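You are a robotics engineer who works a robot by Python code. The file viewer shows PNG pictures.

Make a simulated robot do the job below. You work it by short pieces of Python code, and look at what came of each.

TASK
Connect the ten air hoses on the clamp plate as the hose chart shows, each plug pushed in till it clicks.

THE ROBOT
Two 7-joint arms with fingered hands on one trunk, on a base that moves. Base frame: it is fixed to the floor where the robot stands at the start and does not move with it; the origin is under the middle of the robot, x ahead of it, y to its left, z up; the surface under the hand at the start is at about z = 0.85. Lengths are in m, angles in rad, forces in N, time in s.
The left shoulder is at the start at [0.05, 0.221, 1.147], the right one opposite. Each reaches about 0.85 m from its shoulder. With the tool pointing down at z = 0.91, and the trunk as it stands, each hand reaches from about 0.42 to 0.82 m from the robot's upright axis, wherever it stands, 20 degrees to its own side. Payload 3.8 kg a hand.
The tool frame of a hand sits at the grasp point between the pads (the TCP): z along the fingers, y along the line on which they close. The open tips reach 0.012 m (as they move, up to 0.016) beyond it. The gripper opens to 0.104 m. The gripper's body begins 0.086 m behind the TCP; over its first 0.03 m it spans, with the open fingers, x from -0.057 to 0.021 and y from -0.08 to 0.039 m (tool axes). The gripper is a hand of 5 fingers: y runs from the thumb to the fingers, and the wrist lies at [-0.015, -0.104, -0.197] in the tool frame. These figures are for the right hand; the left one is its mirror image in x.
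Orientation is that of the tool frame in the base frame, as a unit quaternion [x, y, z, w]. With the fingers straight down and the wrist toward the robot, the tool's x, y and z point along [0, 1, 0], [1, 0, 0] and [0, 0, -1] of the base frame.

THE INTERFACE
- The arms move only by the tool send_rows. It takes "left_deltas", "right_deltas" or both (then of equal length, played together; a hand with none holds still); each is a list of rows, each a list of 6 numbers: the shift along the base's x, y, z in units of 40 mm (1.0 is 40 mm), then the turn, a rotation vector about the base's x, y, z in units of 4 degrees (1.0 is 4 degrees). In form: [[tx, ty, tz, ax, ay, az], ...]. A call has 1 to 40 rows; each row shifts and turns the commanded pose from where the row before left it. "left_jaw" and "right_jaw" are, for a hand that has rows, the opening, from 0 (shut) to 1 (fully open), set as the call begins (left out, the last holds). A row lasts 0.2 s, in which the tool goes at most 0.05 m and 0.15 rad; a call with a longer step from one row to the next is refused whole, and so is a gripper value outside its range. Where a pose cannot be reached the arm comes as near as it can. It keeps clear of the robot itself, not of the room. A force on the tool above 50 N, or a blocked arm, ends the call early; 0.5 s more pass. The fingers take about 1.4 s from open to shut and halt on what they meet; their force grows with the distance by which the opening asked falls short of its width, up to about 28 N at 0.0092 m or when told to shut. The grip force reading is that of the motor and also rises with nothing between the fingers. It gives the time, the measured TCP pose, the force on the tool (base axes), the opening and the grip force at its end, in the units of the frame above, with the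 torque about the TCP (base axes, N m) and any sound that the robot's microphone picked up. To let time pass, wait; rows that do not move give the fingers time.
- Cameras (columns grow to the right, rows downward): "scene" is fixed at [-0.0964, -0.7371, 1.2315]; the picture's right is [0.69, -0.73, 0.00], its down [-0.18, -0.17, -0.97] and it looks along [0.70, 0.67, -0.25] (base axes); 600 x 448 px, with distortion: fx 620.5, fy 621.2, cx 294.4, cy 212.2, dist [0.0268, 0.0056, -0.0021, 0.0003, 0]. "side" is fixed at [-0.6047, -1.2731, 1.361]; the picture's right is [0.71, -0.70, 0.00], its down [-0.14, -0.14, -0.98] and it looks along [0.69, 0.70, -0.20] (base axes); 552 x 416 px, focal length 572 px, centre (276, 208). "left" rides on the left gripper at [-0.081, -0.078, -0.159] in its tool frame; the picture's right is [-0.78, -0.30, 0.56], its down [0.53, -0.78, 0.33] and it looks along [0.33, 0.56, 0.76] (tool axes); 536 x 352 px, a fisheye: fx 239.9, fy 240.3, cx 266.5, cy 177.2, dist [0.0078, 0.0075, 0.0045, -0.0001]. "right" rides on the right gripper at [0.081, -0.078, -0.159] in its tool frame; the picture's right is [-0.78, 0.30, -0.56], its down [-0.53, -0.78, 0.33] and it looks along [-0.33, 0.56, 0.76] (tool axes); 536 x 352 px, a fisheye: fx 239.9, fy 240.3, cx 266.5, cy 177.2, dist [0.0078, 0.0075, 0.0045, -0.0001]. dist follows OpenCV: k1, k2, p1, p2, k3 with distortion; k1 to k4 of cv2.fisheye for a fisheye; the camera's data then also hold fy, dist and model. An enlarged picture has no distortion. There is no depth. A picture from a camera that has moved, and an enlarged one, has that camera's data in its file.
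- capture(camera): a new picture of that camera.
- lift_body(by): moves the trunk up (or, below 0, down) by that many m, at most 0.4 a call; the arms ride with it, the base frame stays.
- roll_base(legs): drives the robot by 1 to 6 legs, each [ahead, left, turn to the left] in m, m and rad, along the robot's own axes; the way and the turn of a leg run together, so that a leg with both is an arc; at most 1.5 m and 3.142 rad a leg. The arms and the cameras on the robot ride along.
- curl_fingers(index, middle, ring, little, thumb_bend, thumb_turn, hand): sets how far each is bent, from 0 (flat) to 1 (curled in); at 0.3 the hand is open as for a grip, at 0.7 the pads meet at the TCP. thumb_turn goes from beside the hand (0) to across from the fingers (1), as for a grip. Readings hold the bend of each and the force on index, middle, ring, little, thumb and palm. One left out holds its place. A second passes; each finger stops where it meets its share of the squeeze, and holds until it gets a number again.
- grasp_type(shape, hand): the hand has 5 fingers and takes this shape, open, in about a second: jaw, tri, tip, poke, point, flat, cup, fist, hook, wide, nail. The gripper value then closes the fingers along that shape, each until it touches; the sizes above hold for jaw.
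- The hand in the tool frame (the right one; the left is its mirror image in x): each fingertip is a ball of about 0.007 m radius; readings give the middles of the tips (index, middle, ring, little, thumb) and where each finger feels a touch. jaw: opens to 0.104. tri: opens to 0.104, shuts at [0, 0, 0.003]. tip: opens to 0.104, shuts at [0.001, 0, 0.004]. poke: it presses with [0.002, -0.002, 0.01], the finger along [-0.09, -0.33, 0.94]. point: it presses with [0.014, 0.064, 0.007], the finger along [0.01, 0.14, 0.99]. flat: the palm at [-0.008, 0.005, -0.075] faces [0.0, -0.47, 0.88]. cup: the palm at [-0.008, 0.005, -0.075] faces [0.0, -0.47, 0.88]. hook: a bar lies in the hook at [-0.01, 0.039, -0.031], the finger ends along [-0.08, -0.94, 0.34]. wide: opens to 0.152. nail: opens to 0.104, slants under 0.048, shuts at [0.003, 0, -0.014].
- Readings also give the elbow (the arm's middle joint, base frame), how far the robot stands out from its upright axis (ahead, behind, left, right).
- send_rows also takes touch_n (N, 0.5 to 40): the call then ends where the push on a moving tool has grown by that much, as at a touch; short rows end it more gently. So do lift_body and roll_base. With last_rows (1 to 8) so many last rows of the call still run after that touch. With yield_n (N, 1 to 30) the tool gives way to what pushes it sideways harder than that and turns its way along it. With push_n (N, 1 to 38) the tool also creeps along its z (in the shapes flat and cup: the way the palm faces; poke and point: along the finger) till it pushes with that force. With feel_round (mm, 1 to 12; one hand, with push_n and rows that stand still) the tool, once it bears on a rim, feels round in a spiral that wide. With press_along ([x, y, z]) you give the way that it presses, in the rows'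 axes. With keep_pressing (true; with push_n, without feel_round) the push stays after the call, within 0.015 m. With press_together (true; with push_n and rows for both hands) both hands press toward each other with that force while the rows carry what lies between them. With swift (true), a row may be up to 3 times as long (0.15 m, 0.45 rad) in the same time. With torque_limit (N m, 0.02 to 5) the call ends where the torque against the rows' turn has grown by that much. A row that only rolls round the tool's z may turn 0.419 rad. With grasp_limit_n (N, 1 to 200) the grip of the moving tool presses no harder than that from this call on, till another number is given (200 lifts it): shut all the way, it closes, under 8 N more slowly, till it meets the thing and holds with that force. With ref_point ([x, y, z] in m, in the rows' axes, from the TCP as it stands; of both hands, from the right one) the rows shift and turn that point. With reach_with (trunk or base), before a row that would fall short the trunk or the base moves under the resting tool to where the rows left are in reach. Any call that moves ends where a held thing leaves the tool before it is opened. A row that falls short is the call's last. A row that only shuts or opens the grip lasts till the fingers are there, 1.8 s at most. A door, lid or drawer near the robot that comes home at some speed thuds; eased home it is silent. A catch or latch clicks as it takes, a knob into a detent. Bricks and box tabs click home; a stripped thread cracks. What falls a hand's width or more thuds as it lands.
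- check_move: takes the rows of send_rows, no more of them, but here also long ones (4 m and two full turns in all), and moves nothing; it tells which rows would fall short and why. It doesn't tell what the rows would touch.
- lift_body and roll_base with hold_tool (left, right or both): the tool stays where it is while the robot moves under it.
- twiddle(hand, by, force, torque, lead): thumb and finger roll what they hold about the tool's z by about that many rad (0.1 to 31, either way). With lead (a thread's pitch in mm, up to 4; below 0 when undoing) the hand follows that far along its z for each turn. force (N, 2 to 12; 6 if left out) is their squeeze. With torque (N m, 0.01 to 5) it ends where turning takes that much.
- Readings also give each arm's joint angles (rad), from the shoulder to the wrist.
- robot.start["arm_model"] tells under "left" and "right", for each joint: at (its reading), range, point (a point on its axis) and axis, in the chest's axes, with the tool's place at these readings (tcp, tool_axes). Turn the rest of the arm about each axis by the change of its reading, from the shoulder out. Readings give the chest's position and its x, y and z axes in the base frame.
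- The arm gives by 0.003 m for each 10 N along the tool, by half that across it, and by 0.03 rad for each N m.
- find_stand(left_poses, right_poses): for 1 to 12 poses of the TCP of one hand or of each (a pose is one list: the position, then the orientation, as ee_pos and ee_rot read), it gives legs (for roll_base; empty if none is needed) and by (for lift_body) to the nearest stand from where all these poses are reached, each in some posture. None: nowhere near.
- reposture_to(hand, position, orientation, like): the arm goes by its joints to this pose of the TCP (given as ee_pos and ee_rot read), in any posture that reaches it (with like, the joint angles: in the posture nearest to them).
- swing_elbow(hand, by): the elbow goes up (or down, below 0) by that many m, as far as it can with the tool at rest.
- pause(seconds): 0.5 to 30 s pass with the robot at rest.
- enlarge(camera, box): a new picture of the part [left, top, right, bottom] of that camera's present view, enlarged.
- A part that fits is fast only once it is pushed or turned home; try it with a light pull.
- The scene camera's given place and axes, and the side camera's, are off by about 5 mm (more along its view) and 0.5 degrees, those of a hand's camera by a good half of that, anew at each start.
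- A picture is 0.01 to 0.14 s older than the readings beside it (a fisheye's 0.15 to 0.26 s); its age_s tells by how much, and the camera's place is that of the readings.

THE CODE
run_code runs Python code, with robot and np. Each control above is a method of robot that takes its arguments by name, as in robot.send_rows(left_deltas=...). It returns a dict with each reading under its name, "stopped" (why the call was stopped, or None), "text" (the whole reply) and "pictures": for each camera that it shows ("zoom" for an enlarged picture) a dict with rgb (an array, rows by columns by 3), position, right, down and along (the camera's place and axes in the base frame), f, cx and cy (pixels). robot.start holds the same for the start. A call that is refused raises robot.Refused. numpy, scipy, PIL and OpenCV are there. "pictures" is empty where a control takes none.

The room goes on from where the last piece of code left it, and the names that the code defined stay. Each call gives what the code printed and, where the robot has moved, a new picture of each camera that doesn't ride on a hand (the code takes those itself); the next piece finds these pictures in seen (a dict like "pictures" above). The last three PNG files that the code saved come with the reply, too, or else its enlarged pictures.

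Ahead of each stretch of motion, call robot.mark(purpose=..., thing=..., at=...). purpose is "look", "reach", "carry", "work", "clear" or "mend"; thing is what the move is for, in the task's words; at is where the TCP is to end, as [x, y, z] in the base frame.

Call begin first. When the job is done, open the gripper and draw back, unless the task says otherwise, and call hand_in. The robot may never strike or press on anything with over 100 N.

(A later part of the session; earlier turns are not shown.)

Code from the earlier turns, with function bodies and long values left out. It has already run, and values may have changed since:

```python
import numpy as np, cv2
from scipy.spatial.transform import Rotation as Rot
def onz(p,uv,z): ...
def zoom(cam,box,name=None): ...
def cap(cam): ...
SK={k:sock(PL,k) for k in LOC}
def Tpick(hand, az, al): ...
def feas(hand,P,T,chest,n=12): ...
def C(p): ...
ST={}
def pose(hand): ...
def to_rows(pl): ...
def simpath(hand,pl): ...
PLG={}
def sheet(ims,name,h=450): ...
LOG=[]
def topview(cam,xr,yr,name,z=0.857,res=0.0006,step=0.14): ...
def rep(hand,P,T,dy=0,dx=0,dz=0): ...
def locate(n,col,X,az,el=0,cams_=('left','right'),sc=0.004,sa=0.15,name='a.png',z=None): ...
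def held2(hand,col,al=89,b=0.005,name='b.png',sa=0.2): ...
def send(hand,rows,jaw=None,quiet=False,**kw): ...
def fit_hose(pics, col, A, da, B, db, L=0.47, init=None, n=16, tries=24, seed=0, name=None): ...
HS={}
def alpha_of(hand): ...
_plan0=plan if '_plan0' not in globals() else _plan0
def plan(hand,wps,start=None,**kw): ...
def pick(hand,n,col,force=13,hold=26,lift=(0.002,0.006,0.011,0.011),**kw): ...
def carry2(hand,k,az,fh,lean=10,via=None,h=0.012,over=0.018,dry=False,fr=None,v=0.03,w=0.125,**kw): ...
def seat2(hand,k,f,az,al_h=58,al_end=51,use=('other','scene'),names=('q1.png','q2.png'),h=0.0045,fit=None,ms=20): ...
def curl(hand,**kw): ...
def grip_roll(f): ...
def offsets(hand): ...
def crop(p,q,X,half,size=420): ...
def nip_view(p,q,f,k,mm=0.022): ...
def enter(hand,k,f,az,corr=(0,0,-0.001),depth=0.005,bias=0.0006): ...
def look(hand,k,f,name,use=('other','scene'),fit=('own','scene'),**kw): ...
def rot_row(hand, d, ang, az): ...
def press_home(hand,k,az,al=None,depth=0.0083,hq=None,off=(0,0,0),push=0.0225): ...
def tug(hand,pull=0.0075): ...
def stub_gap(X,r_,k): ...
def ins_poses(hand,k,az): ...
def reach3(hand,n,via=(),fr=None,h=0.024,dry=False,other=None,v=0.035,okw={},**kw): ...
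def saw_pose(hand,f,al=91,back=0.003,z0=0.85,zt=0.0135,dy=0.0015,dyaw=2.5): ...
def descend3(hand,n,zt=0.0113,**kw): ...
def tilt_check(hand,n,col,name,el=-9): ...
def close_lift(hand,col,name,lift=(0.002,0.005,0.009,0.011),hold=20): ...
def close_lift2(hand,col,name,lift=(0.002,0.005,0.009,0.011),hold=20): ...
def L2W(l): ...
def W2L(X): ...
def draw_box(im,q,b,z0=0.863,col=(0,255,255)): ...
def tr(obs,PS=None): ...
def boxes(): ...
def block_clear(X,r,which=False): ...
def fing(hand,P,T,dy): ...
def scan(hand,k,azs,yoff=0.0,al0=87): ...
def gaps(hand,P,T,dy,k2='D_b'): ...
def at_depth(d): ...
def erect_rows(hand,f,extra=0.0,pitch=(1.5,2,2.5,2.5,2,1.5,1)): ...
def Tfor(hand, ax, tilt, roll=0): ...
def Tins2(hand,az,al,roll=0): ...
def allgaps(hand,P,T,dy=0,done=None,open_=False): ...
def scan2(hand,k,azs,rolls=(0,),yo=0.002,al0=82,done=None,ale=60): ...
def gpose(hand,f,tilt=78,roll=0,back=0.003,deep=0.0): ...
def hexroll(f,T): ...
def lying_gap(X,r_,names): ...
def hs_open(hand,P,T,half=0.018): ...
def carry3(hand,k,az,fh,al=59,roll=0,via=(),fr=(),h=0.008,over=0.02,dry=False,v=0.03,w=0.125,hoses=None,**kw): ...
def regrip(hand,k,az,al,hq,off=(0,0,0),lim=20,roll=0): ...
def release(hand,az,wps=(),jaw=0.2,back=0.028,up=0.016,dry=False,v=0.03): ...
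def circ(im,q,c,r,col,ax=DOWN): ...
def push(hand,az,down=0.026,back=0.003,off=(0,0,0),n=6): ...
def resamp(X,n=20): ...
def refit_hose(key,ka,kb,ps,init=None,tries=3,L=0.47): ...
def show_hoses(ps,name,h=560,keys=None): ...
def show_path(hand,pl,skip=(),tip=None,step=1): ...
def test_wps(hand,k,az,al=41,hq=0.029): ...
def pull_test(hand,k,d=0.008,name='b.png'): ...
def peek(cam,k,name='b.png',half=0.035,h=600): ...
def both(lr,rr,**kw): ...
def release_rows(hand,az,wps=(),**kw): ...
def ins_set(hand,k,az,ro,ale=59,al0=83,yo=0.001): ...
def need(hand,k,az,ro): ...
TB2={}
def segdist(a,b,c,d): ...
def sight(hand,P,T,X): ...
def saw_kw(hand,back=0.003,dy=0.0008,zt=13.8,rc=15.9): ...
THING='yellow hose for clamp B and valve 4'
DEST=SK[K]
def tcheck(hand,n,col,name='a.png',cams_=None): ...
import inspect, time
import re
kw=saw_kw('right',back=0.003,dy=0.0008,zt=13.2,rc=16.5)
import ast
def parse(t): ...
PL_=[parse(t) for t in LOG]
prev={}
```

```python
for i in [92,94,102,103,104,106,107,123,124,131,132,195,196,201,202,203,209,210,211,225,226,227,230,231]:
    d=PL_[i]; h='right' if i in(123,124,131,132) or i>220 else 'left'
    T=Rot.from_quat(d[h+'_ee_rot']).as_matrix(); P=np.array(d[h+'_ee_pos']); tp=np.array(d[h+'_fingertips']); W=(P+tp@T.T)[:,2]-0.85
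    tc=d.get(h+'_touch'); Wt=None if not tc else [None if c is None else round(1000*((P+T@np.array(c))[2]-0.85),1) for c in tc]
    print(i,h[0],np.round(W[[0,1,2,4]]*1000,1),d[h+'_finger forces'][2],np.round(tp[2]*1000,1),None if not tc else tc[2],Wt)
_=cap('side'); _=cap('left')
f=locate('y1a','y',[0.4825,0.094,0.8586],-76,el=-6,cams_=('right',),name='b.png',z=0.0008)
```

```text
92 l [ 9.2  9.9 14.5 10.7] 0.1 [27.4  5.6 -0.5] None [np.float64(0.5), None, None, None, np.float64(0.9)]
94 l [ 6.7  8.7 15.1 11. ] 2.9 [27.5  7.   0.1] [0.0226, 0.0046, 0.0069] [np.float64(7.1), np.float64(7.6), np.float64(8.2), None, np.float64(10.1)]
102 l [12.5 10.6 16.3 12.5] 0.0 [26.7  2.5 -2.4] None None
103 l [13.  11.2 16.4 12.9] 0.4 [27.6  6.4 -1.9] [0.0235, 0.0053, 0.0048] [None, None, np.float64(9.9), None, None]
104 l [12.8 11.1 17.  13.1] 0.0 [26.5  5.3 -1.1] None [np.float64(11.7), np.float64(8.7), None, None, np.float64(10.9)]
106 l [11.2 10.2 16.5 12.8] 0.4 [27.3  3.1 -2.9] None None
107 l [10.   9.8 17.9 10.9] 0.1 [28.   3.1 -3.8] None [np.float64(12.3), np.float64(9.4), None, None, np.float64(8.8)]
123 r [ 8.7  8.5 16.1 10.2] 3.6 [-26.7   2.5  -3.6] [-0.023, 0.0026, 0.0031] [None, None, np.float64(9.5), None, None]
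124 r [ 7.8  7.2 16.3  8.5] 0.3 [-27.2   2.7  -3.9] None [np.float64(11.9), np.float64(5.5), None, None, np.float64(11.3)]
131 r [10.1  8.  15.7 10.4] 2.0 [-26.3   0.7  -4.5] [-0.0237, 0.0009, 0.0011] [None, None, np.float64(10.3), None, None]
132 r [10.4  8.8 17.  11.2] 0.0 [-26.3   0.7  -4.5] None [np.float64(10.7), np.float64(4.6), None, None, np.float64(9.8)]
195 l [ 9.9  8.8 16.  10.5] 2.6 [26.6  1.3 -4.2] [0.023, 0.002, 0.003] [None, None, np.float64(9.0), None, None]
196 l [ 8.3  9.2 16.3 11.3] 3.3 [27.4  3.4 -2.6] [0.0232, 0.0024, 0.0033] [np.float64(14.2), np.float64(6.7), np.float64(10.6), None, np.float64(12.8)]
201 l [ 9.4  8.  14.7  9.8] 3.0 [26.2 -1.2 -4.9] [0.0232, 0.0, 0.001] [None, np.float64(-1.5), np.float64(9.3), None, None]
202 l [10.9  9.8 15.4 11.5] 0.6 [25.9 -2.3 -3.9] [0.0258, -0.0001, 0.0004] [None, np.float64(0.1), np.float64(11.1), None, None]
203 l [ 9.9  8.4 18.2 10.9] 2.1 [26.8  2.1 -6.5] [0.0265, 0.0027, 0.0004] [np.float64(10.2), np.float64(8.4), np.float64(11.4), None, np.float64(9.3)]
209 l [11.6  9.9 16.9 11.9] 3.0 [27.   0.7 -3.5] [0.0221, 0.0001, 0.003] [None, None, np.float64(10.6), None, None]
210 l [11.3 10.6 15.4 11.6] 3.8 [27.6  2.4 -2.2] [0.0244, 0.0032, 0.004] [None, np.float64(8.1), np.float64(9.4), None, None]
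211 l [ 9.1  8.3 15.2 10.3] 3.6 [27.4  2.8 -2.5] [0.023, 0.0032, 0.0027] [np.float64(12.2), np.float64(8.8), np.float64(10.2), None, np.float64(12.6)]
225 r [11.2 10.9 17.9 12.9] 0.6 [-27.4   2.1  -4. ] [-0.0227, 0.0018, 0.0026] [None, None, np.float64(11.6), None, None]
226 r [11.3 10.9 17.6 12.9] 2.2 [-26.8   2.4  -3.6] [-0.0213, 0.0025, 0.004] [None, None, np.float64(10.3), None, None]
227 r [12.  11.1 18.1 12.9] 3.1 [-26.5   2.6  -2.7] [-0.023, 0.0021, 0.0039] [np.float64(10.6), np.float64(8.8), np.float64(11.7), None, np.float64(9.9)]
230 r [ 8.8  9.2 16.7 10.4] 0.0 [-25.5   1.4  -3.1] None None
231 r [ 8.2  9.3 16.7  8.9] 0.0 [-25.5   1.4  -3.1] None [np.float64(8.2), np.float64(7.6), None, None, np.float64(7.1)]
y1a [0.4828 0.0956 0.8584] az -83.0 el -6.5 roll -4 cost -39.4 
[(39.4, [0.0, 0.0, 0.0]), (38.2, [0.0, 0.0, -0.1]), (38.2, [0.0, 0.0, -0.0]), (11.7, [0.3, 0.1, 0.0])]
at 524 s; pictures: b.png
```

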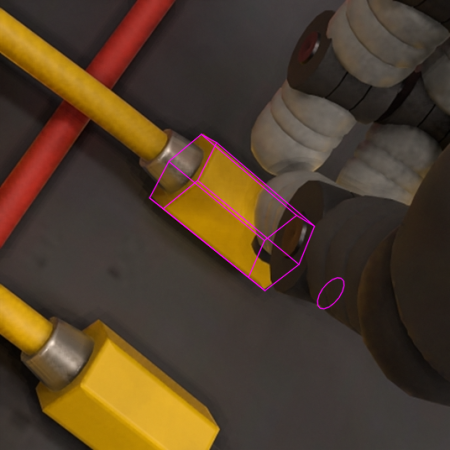

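```python
robot.mark(purpose='mend',thing=THING,at=[0.482,0.099,0.8635])
r=curl('right',index=0.61,middle=0.61,thumb_bend=0.62,thumb_turn=1.0)
_=cap('side')
f=locate('y1a','y',PLG['y1a']['c'],-82,el=-4,cams_=('right',),name='b.png',z=0.0008)
kw=saw_kw('right',back=0.003,dy=0.0006,zt=13.3,rc=15.0); print(kw)
```

```text
t=524.7 [0.61, 0.61, 0.73, 0.96, 0.62, 1.0] [[6.2, 18.5, 4.1], [-10.4, 18.0, 3.4], [-25.5, 1.4, -3.1], [0.0, -17.5, 2.8]] [0.1, 0.0, 0.1, 0.0, 0.0, 0.1]
y1a [0.4835 0.0954 0.8585] az -82.5 el -6.3 roll 0 cost -55.8 
[(55.8, [0.0, 0.0, 0.0]), (55.8, [-0.0, -0.0, 0.0]), (55.6, [0.1, -0.0, -0.1]), (10.0, [0.2, 0.2, -0.3])]
{'al': 93.14723307057568, 'zt': 0.013300000000000001, 'back': 0.003, 'dy': 0.0006, 'dyaw': 2.920961308510079}
at 525 s; pictures: scene, side, b.png
```

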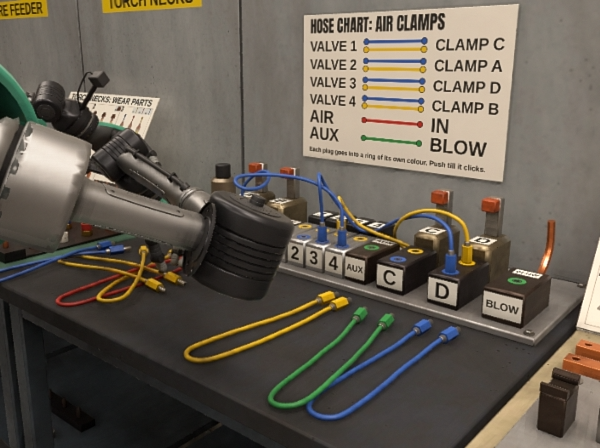

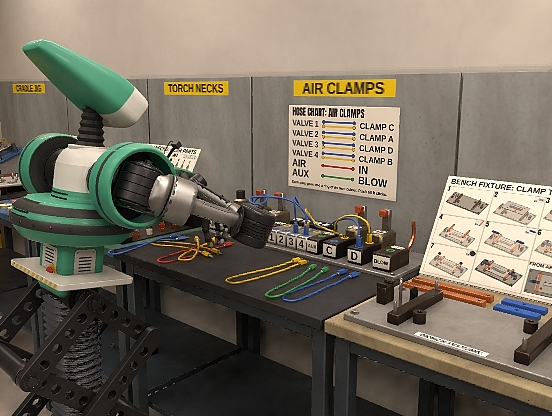

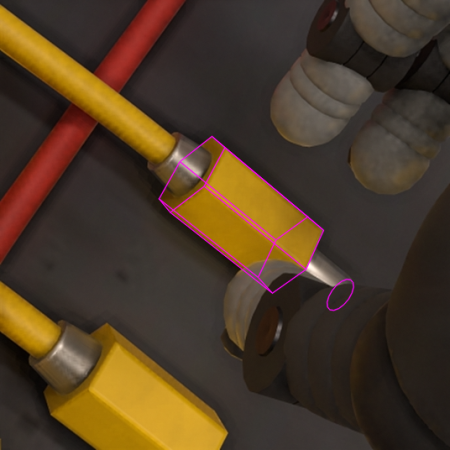

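```python
def heights(hand):
    P,T=pose(hand); tp=np.array(ST[hand+'_fingertips']); W=(P+tp@T.T)[:,2]-0.85; tc=ST.get(hand+'_touch')
    print('heights',np.round(W[[0,1,2,4]]*1000,1),'touch',None if not tc else [None if c is None else float(round(1000*((P+T@np.array(c))[2]-0.85),1)) for c in tc],'ring',tc[2] if tc else None,ST[hand+'_finger forces'])
r=descend3('right','y1a',**kw); heights('right')
f=tcheck('right','y1a','y',name='a.png')
```

```text
t=526.2 ee_pos=[0.4841, 0.0977, 0.864] wrist_force=[0.4, 0.4, 0.3] finger forces=[0.0, 0.1, 0.1, 0.1, 0.0, 0.0] tips [[6.2, 18.5, 4.1], [-10.4, 18.0, 3.4], [0.0, -17.5, 2.8]] 
None
heights [10.3 10.  15.7 11.2] touch [9.2, 7.4, None, None, 7.7] ring None [0.0, 0.1, 0.1, 0.1, 0.0, 0.0]
tmp [0.4851 0.0966 0.8582] az -81.4 el -8.9 roll -0 cost -56.2 
[(56.2, [0.0, 0.0, 0.0]), (56.1, [0.0, 0.1, -0.0]), (56.1, [0.0, -0.0, -0.0]), (55.9, [0.1, -0.0, -0.1])]
in tool [-1.5  0.9  5.7] tilt 84.3
at 526 s; pictures: scene, side, a.png
```

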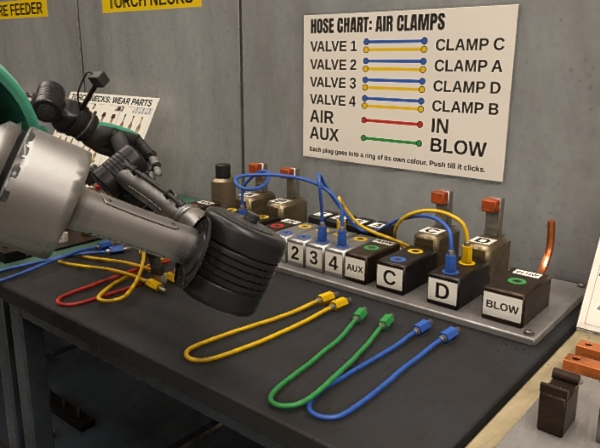

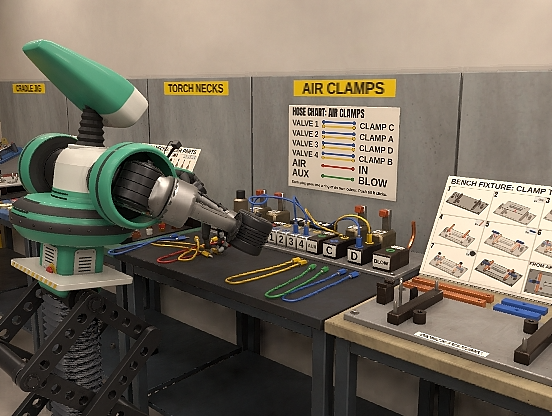

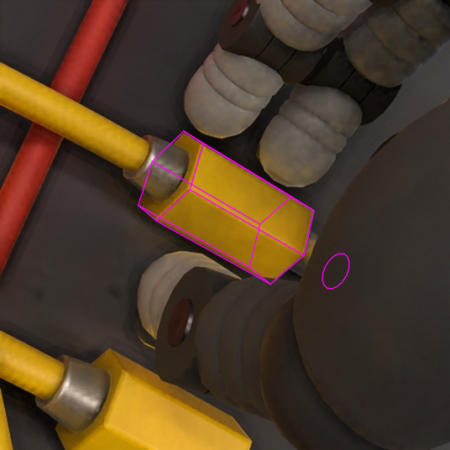

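```python
r=send('right',[[0,0,-0.0011/0.04,0,0,0]]); ST['right_touch']=r.get('right_touch'); heights('right')
f=tcheck('right','y1a','y',name='a.png')
```

```text
t=526.9 ee_pos=[0.4843, 0.0986, 0.8625] wrist_force=[-0.3, 0.1, 0.3] finger forces=[0.0, 0.1, 0.3, 0.0, 0.0, 0.1] tips [[6.2, 18.5, 4.1], [-10.4, 18.0, 3.4], [0.0, -17.5, 2.8]] 
heights [ 8.8  8.5 16.1  9.7] touch [None, None, 10.0, None, None] ring [-0.0219, 0.0024, 0.0013] [0.0, 0.1, 0.3, 0.0, 0.0, 0.1]
tmp [0.4862 0.0961 0.8595] az -82.7 el -7.1 roll 60 cost -58.8 
[(58.8, [0.0, 0.0, 0.0]), (58.7, [0.0, -0.0, -0.1]), (58.6, [-0.0, 0.0, 0.0]), (58.4, [-0.0, 0.0, 0.0])]
in tool [-2.8  1.7  2.8] tilt 86.1
at 527 s; pictures: scene, side, a.png
```

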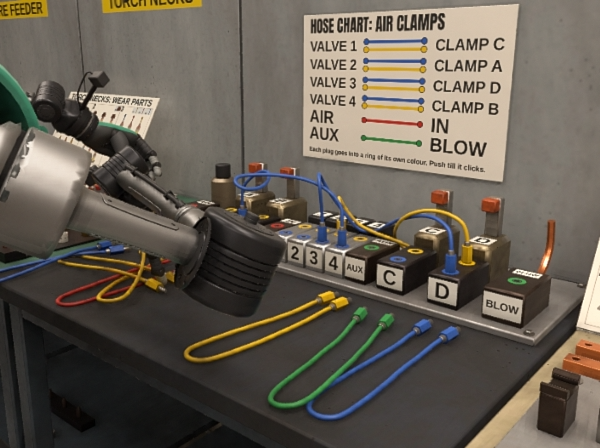

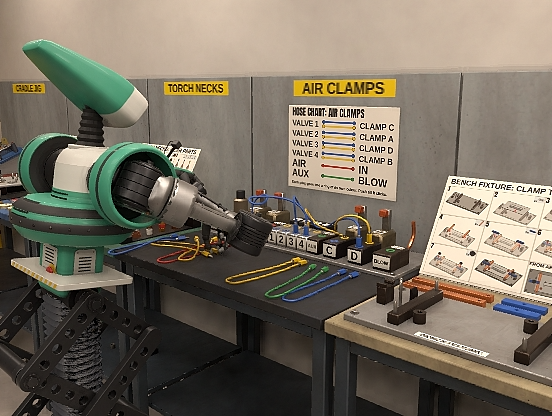

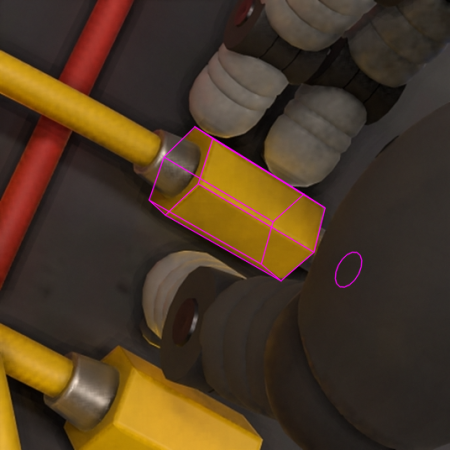

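```python
r=curl('right',index=0.72,middle=0.72,thumb_bend=0.72,thumb_turn=1.0); print(offsets('right'),pose('right')[0]); heights('right')
```

```text
t=528.1 [0.61, 0.62, 0.73, 0.96, 0.69, 1.0] [[6.9, 16.0, 6.4], [-11.4, 16.4, 4.7], [-27.8, -0.6, -4.8], [-0.5, -11.1, 4.1]] [3.3, 7.0, 0.1, 0.0, 9.7, 0.0]
[-0.7, 2.4, 1.0] [0.4835 0.0989 0.8634]
heights [ 7.4  8.1 16.7  9.3] touch [8.1, 5.7, None, None, 8.2] ring None [3.3, 7.0, 0.1, 0.0, 9.7, 0.0]
at 528 s; pictures: scene, side
```

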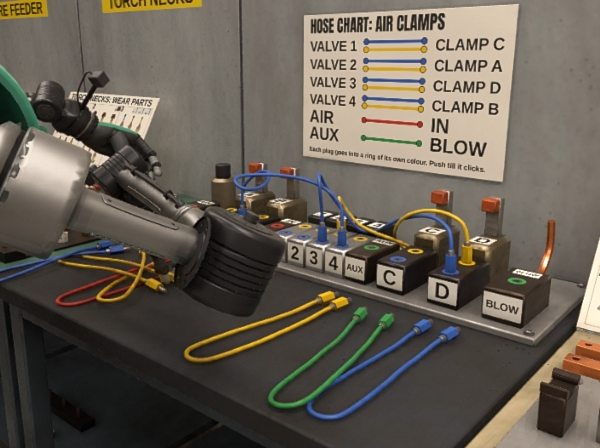

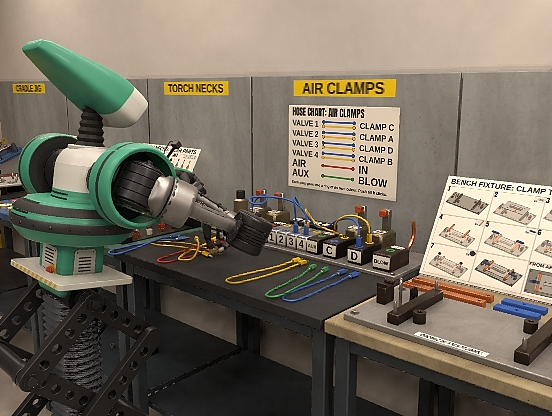

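```python
robot.mark(purpose='carry',thing=THING,at=list(map(float,DEST+[0,0,0.035])))
r=send('right',[[0,0,d_/0.04,0,0,0] for d_ in (0.001,0.003,0.006,0.009,0.008)],jaw=0,grasp_limit_n=20)
if not r['stopped']:
    fh=held2('right','y',al=83,b=0.0035,name='b.png',sa=0.12); print('roll %.0f'%grip_roll(fh),offsets('right'))
```

```text
t=529.6 ee_pos=[0.4832, 0.0991, 0.8904] wrist_force=[-1.0, 0.1, -0.4] finger forces=[8.9, 7.9, 0.1, 0.0, 15.7, 0.1] tips [[10.0, 12.1, 4.9], [-8.5, 14.7, 3.7], [0.7, -12.2, 3.7]] 
held: centre [-1.   0.5  5.3] tilt 87.7 side 5.0 alts [(33.7, [0.0, 0.0, 0.0]), (33.7, [0.1, -0.0, -0.1]), (33.6, [-0.0, 0.0, 0.0]), (33.3, [-0.0, 0.0, -0.0])]
roll 7 [-2.4, 0.1, 1.9]
at 530 s; pictures: scene, side, b.png
```

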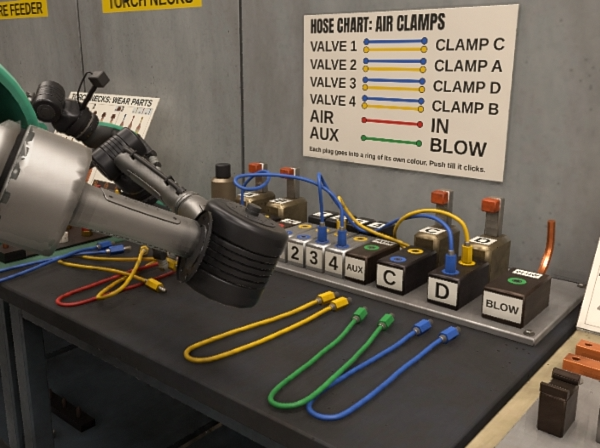

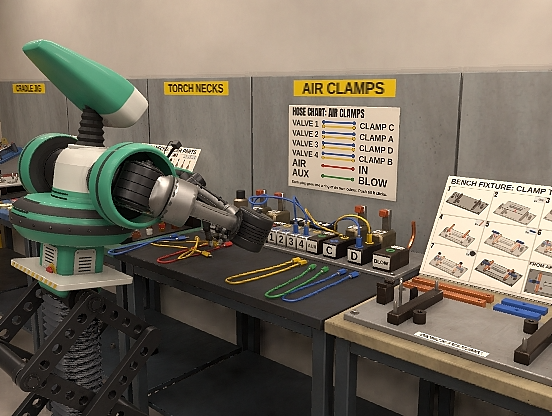

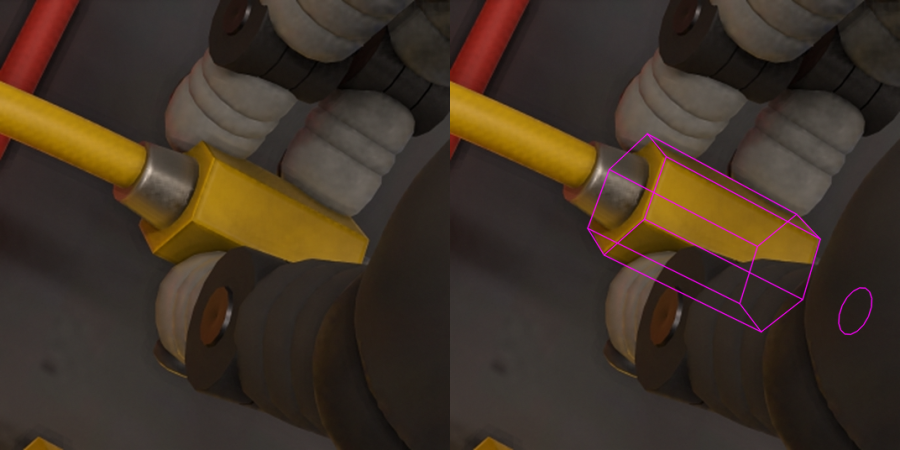

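```python
S1=cap('scene'); D1=cap('side'); pl=cap('left'); pr=cap('right')
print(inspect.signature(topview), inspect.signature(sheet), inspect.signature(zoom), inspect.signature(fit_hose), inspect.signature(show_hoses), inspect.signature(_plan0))
sheet([zoom('scene',[0,170,230,340]),pr],'a.png',500)
sheet([pl],'b.png',600)
```

```text
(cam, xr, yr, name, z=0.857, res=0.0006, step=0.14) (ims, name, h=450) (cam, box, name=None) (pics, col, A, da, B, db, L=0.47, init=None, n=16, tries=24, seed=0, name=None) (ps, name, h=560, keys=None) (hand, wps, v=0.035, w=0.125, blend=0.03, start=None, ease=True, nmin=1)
at 530 s; pictures: a.png, b.png
```

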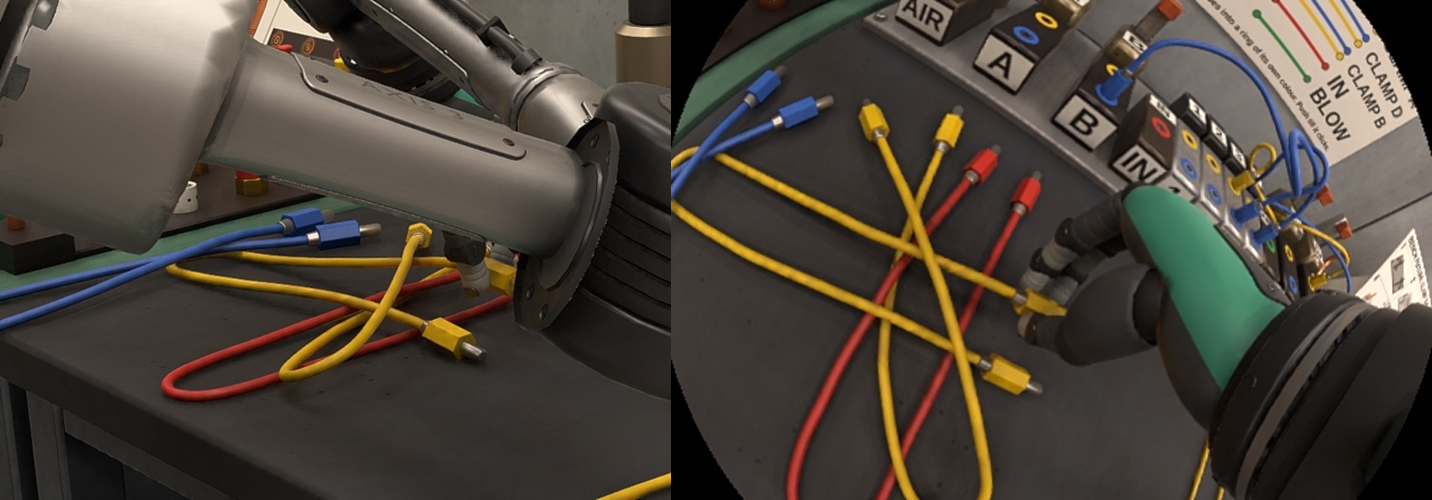

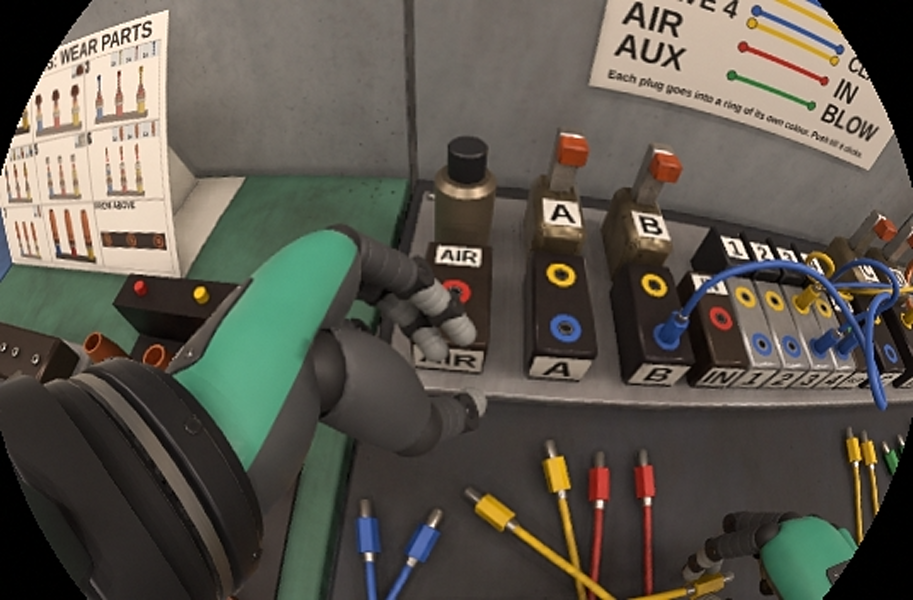

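```python
P,T=pose('right'); T2=Tpick('right',-72,93)
wps=[(np.array([0.515,-0.075,0.892]),T2)]
pl_=plan('right',wps,v=0.02,w=0.1); o=simpath('right',pl_); print(len(pl_[0]),np.round(o[-1][0],2),max(x[1] for x in o))
robot.mark(purpose='carry',thing=THING,at=[0.515,-0.075,0.892])
r=send('right',to_rows(pl_)); print(offsets('right'))
S1=cap('scene'); D1=cap('side'); _=cap('left'); pr=cap('right'); pl=cap('left')
sheet([zoom('scene',[0,170,300,400]),pr],'a.png',480)
```

```text
11 [ 1.16  1.02 -1.14  2.11  0.9  -1.15  0.78] 5.723070457787391e-05
t=532.3 ee_pos=[0.515, -0.0748, 0.8895] wrist_force=[-1.0, 0.2, -0.6] finger forces=[9.6, 5.8, 0.0, 0.1, 14.6, 0.0] tips [[10.7, 13.4, 4.5], [-9.4, 14.6, 4.3], [2.5, -12.0, 4.7]] 
[-0.7, -0.4, 1.0]
at 532 s; pictures: scene, side, a.png
```

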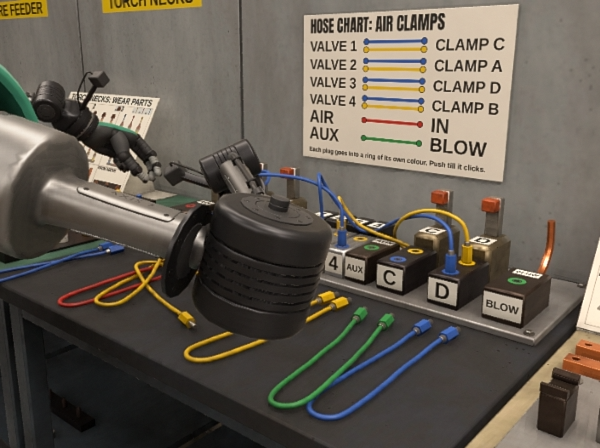

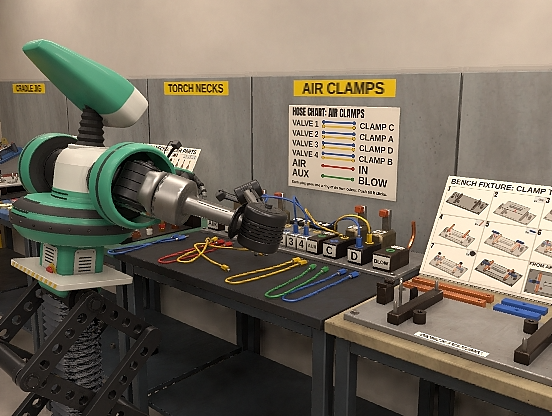

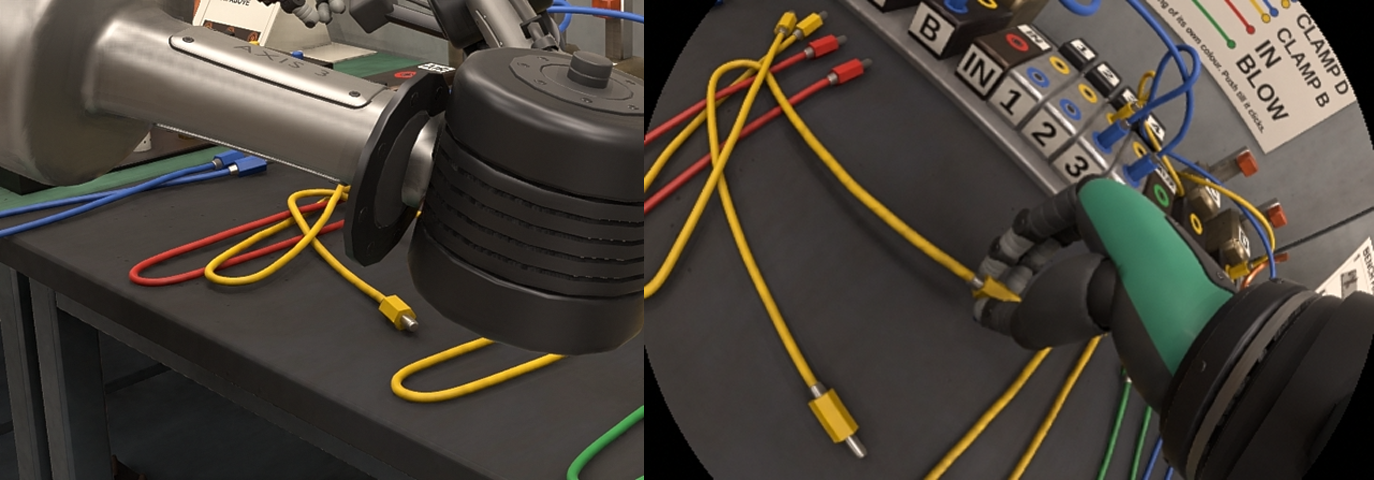

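```python
P,T=pose('right')
wps=[(np.array([0.53,-0.15,0.897]),Tpick('right',-66,93))]
pl_=plan('right',wps,v=0.02,w=0.1); o=simpath('right',pl_); print(len(pl_[0]),np.round(o[-1][0],2),max(x[1] for x in o))
robot.mark(purpose='carry',thing=THING,at=[0.53,-0.15,0.897])
r=send('right',to_rows(pl_)); print(offsets('right'))
S1=cap('scene'); D1=cap('side'); _=cap('left'); pr=cap('right'); pl=cap('left')
sheet([zoom('side',[110,200,270,320]),pr],'a.png',480); sheet([zoom('left',[180,200,536,352])],'b.png',500)
```

```text
6 [ 1.16  1.2  -1.11  2.01  1.17 -0.98  0.42] 5.229552585184945e-05
t=534.1 ee_pos=[0.5296, -0.1514, 0.8986] wrist_force=[0.5, 0.9, 0.1] finger forces=[9.5, 6.2, 0.0, 0.0, 15.0, 0.0] tips [[10.7, 13.4, 4.5], [-9.4, 14.6, 4.3], [2.2, -10.4, 2.9]] 
[-0.5, -0.7, 3.4]
at 534 s; pictures: scene, side, a.png, b.png
```

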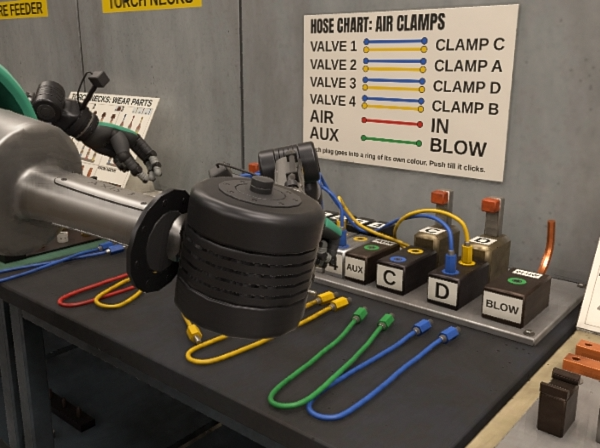

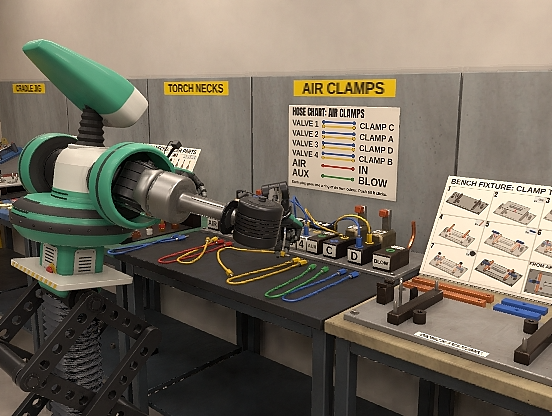

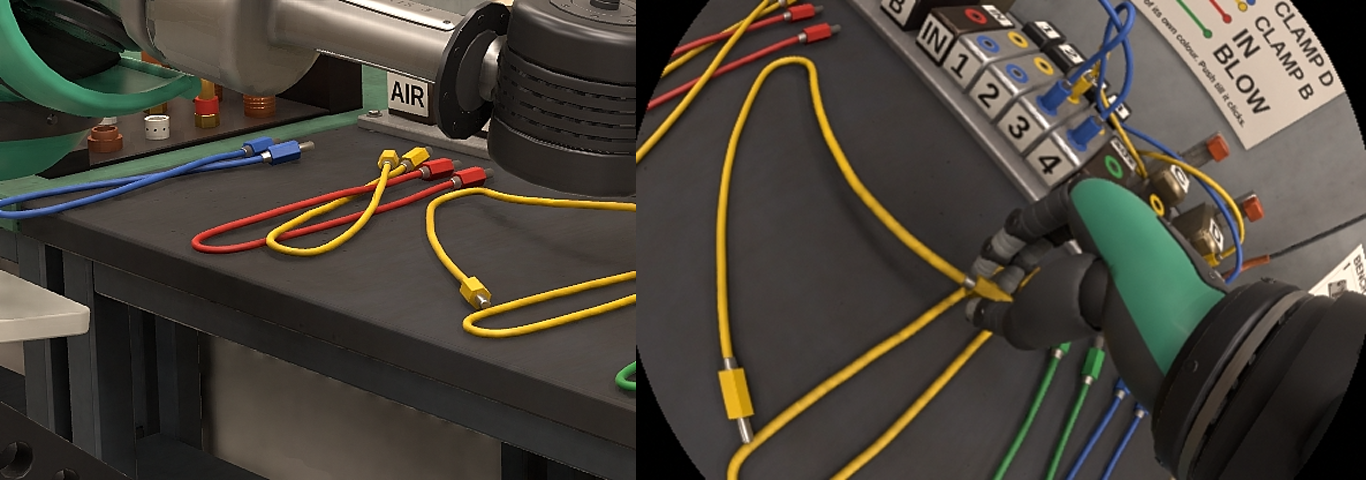

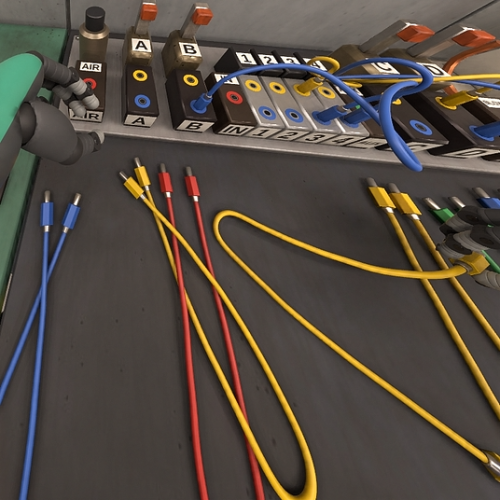

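```python
f=locate('y1b','y',onz(C(pr),[ (735-636)*352/480, 392*352/480],0.857) if False else [0.40,-0.10,0.857],-118,el=0,cams_=('right',),sc=0.012,sa=0.2,name='a.png',z=0.001)
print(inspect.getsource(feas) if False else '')
for (x,y) in [(0.41,-0.10),(0.45,-0.07),(0.48,-0.03),(0.52,0.0)]:
    s=''
    for az in(-90,-105,-120,-135,-150,-165,-180):
        r_=rep('right',[x,y,0.864],Tpick('right',az,93)); s+=' %d:%s'%(az,'-' if r_ is None else r_[1])
    print(x,y,s)
    s=''
    for az in(120,135,150,165,180,195,210):
        r_=rep('left',[x,y,0.864],Tpick('left',az,93)); s+=' %d:%s'%(az,'-' if r_ is None else r_[1])
    print('   L',s)
print([ (j['range']) for j in robot.start['arm_model']['right']['joints']] if 'joints' in robot.start['arm_model']['right'] else robot.start['arm_model']['right'])
```

```text
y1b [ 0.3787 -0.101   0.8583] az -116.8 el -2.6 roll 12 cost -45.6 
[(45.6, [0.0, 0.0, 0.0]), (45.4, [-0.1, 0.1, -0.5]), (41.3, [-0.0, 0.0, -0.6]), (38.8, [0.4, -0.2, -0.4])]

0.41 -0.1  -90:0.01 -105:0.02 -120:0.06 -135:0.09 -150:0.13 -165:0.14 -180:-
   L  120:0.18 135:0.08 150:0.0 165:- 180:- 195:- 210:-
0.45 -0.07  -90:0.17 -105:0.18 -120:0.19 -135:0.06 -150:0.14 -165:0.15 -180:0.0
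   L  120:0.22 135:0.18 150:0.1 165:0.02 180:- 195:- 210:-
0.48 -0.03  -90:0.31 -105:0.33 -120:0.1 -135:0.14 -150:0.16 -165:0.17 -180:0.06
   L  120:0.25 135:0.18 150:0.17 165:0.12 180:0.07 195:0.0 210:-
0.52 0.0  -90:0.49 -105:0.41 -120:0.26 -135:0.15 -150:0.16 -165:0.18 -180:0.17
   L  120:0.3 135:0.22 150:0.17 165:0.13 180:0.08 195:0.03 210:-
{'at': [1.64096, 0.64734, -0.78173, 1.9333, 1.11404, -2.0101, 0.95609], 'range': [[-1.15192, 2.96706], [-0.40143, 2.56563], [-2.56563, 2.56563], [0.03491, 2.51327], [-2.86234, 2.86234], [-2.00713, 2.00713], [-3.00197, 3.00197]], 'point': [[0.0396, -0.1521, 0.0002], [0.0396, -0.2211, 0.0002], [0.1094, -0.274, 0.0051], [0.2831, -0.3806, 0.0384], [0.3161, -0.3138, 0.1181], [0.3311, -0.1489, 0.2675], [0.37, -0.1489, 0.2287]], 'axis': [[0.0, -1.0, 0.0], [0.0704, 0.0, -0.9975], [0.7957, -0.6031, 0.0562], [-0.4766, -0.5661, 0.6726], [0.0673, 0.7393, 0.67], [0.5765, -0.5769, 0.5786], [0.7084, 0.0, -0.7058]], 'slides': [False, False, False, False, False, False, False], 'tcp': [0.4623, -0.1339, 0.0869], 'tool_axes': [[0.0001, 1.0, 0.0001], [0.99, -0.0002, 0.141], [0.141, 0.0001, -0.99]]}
at 534 s; pictures: a.png
```

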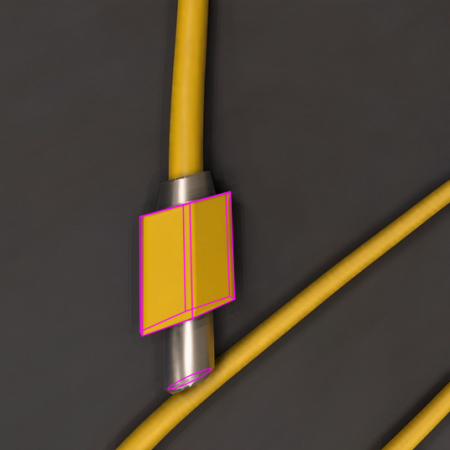

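```python
for (x,y,az) in [(0.38,-0.10,-117),(0.42,-0.08,-130),(0.45,-0.06,-140),(0.48,-0.03,-145),(0.50,0.0,-150)]:
    print(x,y,az,rep('right',[x,y,0.864],Tpick('right',az,93)), rep('right',[x,y,0.864],Tpick('right',az,93),dx=-0.06), rep('right',[x,y,0.864],Tpick('right',az,93),dy=0.1))
P,T=pose('right')
for (x,y,az) in [(0.38,-0.10,-117),(0.45,-0.06,-140),(0.50,0.0,-150)]:
    pl_=plan('right',[(np.array([x,y,0.91]),Tpick('right',az,93)),(np.array([x,y,0.864]),Tpick('right',az,93))]); o=simpath('right',pl_); print(np.round(o[-1][0],2),max(x[1] for x in o))
    print(robot.check_move(right_deltas=to_rows(pl_))['text'][:500])
```

```text
0.38 -0.1 -117 None ([1.16, 0.99, -1.33, 2.36, 0.55, -1.7, 1.76], 0.15, [0.17, -0.39, 1.06]) None
0.42 -0.08 -130 ([1.27, 0.84, -1.46, 2.34, 0.62, -1.92, 2.08], 0.09, [0.27, -0.36, 1.06]) ([1.33, 0.79, -1.45, 2.15, 0.65, -1.82, 1.97], 0.19, [0.22, -0.35, 1.06]) ([1.05, 1.23, -1.22, 2.44, 0.58, -1.7, 1.86], 0.07, [0.17, -0.32, 1.08])
0.45 -0.06 -140 ([1.59, 0.67, -1.73, 2.16, 0.88, -1.87, 2.36], 0.14, [0.31, -0.32, 1.11]) ([1.42, 0.63, -1.51, 1.95, 0.74, -1.87, 2.12], 0.13, [0.25, -0.31, 1.07]) ([1.23, 1.04, -1.36, 2.29, 0.65, -1.84, 2.03], 0.17, [0.23, -0.3, 1.07])
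0.48 -0.03 -145 ([1.64, 0.51, -1.75, 1.96, 0.97, -1.86, 2.42], 0.15, [0.34, -0.28, 1.12]) ([1.47, 0.47, -1.55, 1.74, 0.8, -1.87, 2.18], 0.13, [0.28, -0.26, 1.08]) ([1.36, 0.86, -1.46, 2.12, 0.73, -1.89, 2.14], 0.12, [0.27, -0.26, 1.08])
0.5 0.0 -150 ([1.69, 0.36, -1.8, 1.78, 1.07, -1.84, 2.49], 0.17, [0.35, -0.23, 1.13]) ([1.57, 0.31, -1.65, 1.54, 0.92, -1.84, 2.27], 0.17, [0.29, -0.22, 1.1]) ([1.53, 0.71, -1.63, 1.98, 0.86, -1.87, 2.3], 0.13, [0.31, -0.23, 1.1])
[ 0.91  0.98 -1.17  2.51  0.45 -1.86  1.75] 0.010467020425098405
right hand would fall short: row 7, 8, 9 (row 7: joint 4 at its end (1 is at the shoulder); short by 0.009 m and 0.052 rad; the last pose is in reach with the trunk moved by 0.05 m; with reach_with the robot looks for a place from which the rows are in reach)
right fingertips at the last pose, as now bent (base frame): [[0.397, -0.096, 0.86], [0.389, -0.114, 0.86], [0.364, -0.124, 0.928], [0.358, -0.132, 0.933], [0.372, -0.092, 0.86]]
[ 1.39  0.68 -1.53  2.16  0.75 -1.97  2.25] 0.00015835753295527087
every row is in reach
right fingertips at the last pose, as now bent (base frame): [[0.467, -0.063, 0.86], [0.453, -0.076, 0.86], [0.426, -0.075, 0.928], [0.417, -0.081, 0.934], [0.445, -0.05, 0.861]]
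[ 1.5   0.38 -1.6   1.78  0.9  -1.97  2.4 ] 0.00011623894826194517
every row is in reach
right fingertips at the last pose, as now bent (base frame): [[0.516, -0.006, 0.86], [0.5, -0.016, 0.86], [0.473, -0.011, 0.928], [0.463, -0.015, 0.933], [0.497, 0.011, 0.86]]
at 534 s; pictures: scene, side
```

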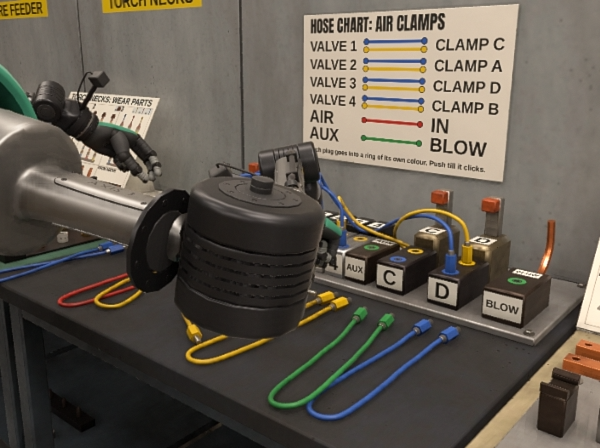

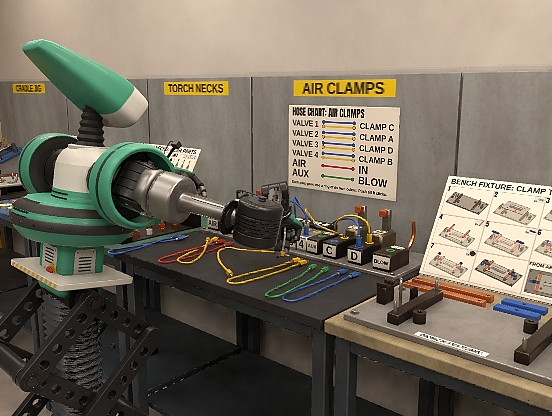

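```python
fh=held2('right','y',al=87,b=0.002,name='b.png',sa=0.12); print(grip_roll(fh))
print(np.round(resamp(HS['4Bb'],20),3).tolist())
print({k:np.round(SK[k],3).tolist() for k in SK})
for az in(15,30,45,60,75,90): print('R',az,TB2.get(('B_y','right',az)))
for az in(15,30,45,60,75,90): print('R 4_y',az,TB2.get(('4_y','right',az)))
for az in(-30,-45,-60,-75): print('L',az,TB2.get(('B_y','left',az)))
show_hoses([S1,cap('left'),cap('right')],'a.png',h=330)
```

```text
held: centre [0.6 1.  6.2] tilt 87.4 side -1.0 alts [(29.3, [0.0, 0.0, 0.0]), (29.2, [-0.3, 0.0, 0.4]), (29.1, [-0.1, 0.1, 0.2]), (28.9, [-0.1, 0.0, 0.2])]
10.888415311742122
[[0.693, -0.101, 0.945], [0.693, -0.098, 0.967], [0.695, -0.087, 0.988], [0.694, -0.073, 1.006], [0.69, -0.057, 1.023], [0.677, -0.042, 1.035], [0.658, -0.032, 1.041], [0.636, -0.026, 1.044], [0.614, -0.019, 1.045], [0.597, -0.003, 1.047], [0.593, 0.019, 1.047], [0.602, 0.039, 1.043], [0.62, 0.054, 1.039], [0.641, 0.064, 1.036], [0.659, 0.077, 1.03], [0.673, 0.093, 1.021], [0.68, 0.111, 1.008], [0.682, 0.125, 0.99], [0.681, 0.132, 0.968], [0.68, 0.133, 0.945]]
{'AIR_r': [0.696, 0.315, 0.912], 'IN_r': [0.709, 0.069, 0.912], 'AUX_g': [0.72, -0.143, 0.912], 'BLOW_g': [0.733, -0.389, 0.912], 'A_b': [0.676, 0.223, 0.912], 'A_y': [0.731, 0.226, 0.912], 'B_b': [0.68, 0.133, 0.912], 'B_y': [0.735, 0.136, 0.912], '1_b': [0.686, 0.025, 0.912], '1_y': [0.741, 0.027, 0.912], '2_b': [0.688, -0.017, 0.912], '2_y': [0.743, -0.014, 0.912], '3_b': [0.69, -0.059, 0.912], '3_y': [0.745, -0.056, 0.912], '4_b': [0.693, -0.101, 0.912], '4_y': [0.748, -0.098, 0.912], 'C_b': [0.698, -0.21, 0.912], 'C_y': [0.753, -0.207, 0.912], 'D_b': [0.703, -0.3, 0.912], 'D_y': [0.758, -0.297, 0.912]}
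R 15 (np.float64(-0.012543723516161762), 0, {'IN_r': np.float64(0.012055277520886544), 'A_b': np.float64(0.05509442532055839), 'A_y': np.float64(0.053190932032276525), 'B_b': np.float64(-0.012543723516161762), '1_b': np.float64(0.05310722499514039), '1_y': np.float64(0.05463117821312729)})
R 30 (np.float64(0.00011776870340357657), 0, {'IN_r': np.float64(0.00571736352294572), 'A_b': np.float64(0.0641206847100895), 'A_y': np.float64(0.055946497849856565), 'B_b': np.float64(0.00011776870340357657), '1_b': np.float64(0.03463803931262121), '1_y': np.float64(0.04836073974856332)})
R 45 (np.float64(0.0029228762249688157), 0, {'IN_r': np.float64(-0.00949902850062391), 'A_b': np.float64(0.06791653914382491), 'A_y': np.float64(0.05578580018979166), 'B_b': np.float64(0.005568680509841685), '1_b': np.float64(0.019426675231427576), '1_y': np.float64(0.039228265250909895)})
R 60 (np.float64(0.002495681521190311), 6, {'IN_r': np.float64(-0.011797237023562893), 'A_b': np.float64(0.06789957662100496), 'A_y': np.float64(0.055391753724599), 'B_b': np.float64(0.0032875818903500857), '1_b': np.float64(0.014863516504227082), '1_y': np.float64(0.023652183903315978)})
R 75 (np.float64(0.001830289246943919), 12, {'IN_r': np.float64(-0.008135665054334523), 'A_b': np.float64(0.066913747062624), 'A_y': np.float64(0.058410808389047476), 'B_b': np.float64(0.002570781248133807), '1_b': np.float64(0.0028704006468703138), '1_y': np.float64(0.009129518429289265)})
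R 90 (np.float64(-0.002670295039159884), 12, {'IN_r': np.float64(-0.0017983220618097186), 'A_b': np.float64(0.06918864688258801), 'A_y': np.float64(0.059218960710131045), 'B_b': np.float64(0.008299513704738514), '1_b': np.float64(-0.004315000871062752), '1_y': np.float64(0.003915046399562011)})
R 4_y 15 (np.float64(-0.012543723516161752), 0, {'AUX_g': np.float64(-0.004826337620757859), '1_b': np.float64(0.08711915220411409), '1_y': np.float64(0.08836232969039835), '2_b': np.float64(0.049723916654285286), '2_y': np.float64(0.0474160711849243), '3_b': np.float64(0.016398867366484195), '3_y': np.float64(0.008314228593756785), '4_b': np.float64(-0.012543723516161752), 'C_b': np.float64(0.053107224995140374), 'C_y': np.float64(0.05463117821312729)})
R 4_y 30 (np.float64(0.00011776870340359739), 0, {'AUX_g': np.float64(-0.01079132340482972), '1_b': np.float64(0.09767972921347629), '1_y': np.float64(0.09177759681323722), '2_b': np.float64(0.05872821045267743), '2_y': np.float64(0.04999238976919963), '3_b': np.float64(0.02239266346107876), '3_y': np.float64(0.008900985799481174), '4_b': np.float64(0.00011776870340359739), 'C_b': np.float64(0.03463803931262117), 'C_y': np.float64(0.04836073974856331)})
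R 4_y 45 (np.float64(0.0019405488707417663), 6, {'AUX_g': np.float64(-0.016412812134579798), '1_b': np.float64(0.09727831674979003), '1_y': np.float64(0.08954278561311813), '2_b': np.float64(0.05835379362954262), '2_y': np.float64(0.047593074582699596), '3_b': np.float64(0.023277099746704964), '3_y': np.float64(0.005842101846647843), '4_b': np.float64(0.0019405488707417663), 'C_b': np.float64(0.021248989283115423), 'C_y': np.float64(0.04311019112083452)})
R 4_y 60 (np.float64(0.0023590335333716437), 6, {'AUX_g': np.float64(-0.009974597583468317), '1_b': np.float64(0.10082418961713421), '1_y': np.float64(0.09121739886139446), '2_b': np.float64(0.0625211527073457), '2_y': np.float64(0.049439564215895376), '3_b': np.float64(0.02729660315830379), '3_y': np.float64(0.008451842963722886), '4_b': np.float64(0.003287581890350082), 'C_b': np.float64(0.014863516504227096), 'C_y': np.float64(0.02365218390331599)})
R 4_y 75 (np.float64(0.0023590335333716437), 6, {'AUX_g': np.float64(-0.011459234913361465), '1_b': np.float64(0.10152261671155205), '1_y': np.float64(0.0944102189655924), '2_b': np.float64(0.0638239282838818), '2_y': np.float64(0.052897726639356074), '3_b': np.float64(0.031107525799063764), '3_y': np.float64(0.012859157000864515), '4_b': np.float64(0.007934526578340534), 'C_b': np.float64(0.0029262174436549904), 'C_y': np.float64(0.007460108975303617)})
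R 4_y 90 (np.float64(0.002317570716423506), 12, {'AUX_g': np.float64(-0.0013053962003022777), '1_b': np.float64(0.10283415045044335), '1_y': np.float64(0.09474373788149075), '2_b': np.float64(0.06378240369379742), '2_y': np.float64(0.05334618106708594), '3_b': np.float64(0.030286765643626465), '3_y': np.float64(0.01372176505553909), '4_b': np.float64(0.008299513704738514), 'C_b': np.float64(-0.004315000871062783), 'C_y': np.float64(0.003915046399562022)})
L -30 (np.float64(0.003717854720311639), 0, {'IN_r': np.float64(0.03569117650288964), 'A_b': np.float64(0.00998294710643729), 'A_y': np.float64(0.02882367895545916), 'B_b': np.float64(0.0049638802521100155), '1_b': np.float64(0.08338210647664152), '1_y': np.float64(0.07489921993498799)})
L -45 (np.float64(0.0027568844268564714), 0, {'IN_r': np.float64(0.03846142676344791), 'A_b': np.float64(0.0014916476669707005), 'A_y': np.float64(0.019028983496709465), 'B_b': np.float64(0.006186005617574845), '1_b': np.float64(0.08678866970652915), '1_y': np.float64(0.0749672831309449)})
L -60 (np.float64(0.0015497113068723232), 6, {'IN_r': np.float64(0.035946532238330026), 'A_b': np.float64(-0.004613206673073428), 'A_y': np.float64(0.0041046084680727655), 'B_b': np.float64(0.004766386169987004), '1_b': np.float64(0.08544015860065933), '1_y': np.float64(0.0754184851062863)})
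L -75 (np.float64(-0.00021456210362767215), 12, {'IN_r': np.float64(0.0361078868220818), 'A_b': np.float64(-0.0071631422919436775), 'A_y': np.float64(-0.008311276142678587), 'B_b': np.float64(0.005193165626293417), '1_b': np.float64(0.08488307442874915), '1_y': np.float64(0.0790583752268231)})
at 534 s; pictures: b.png, a.png
```

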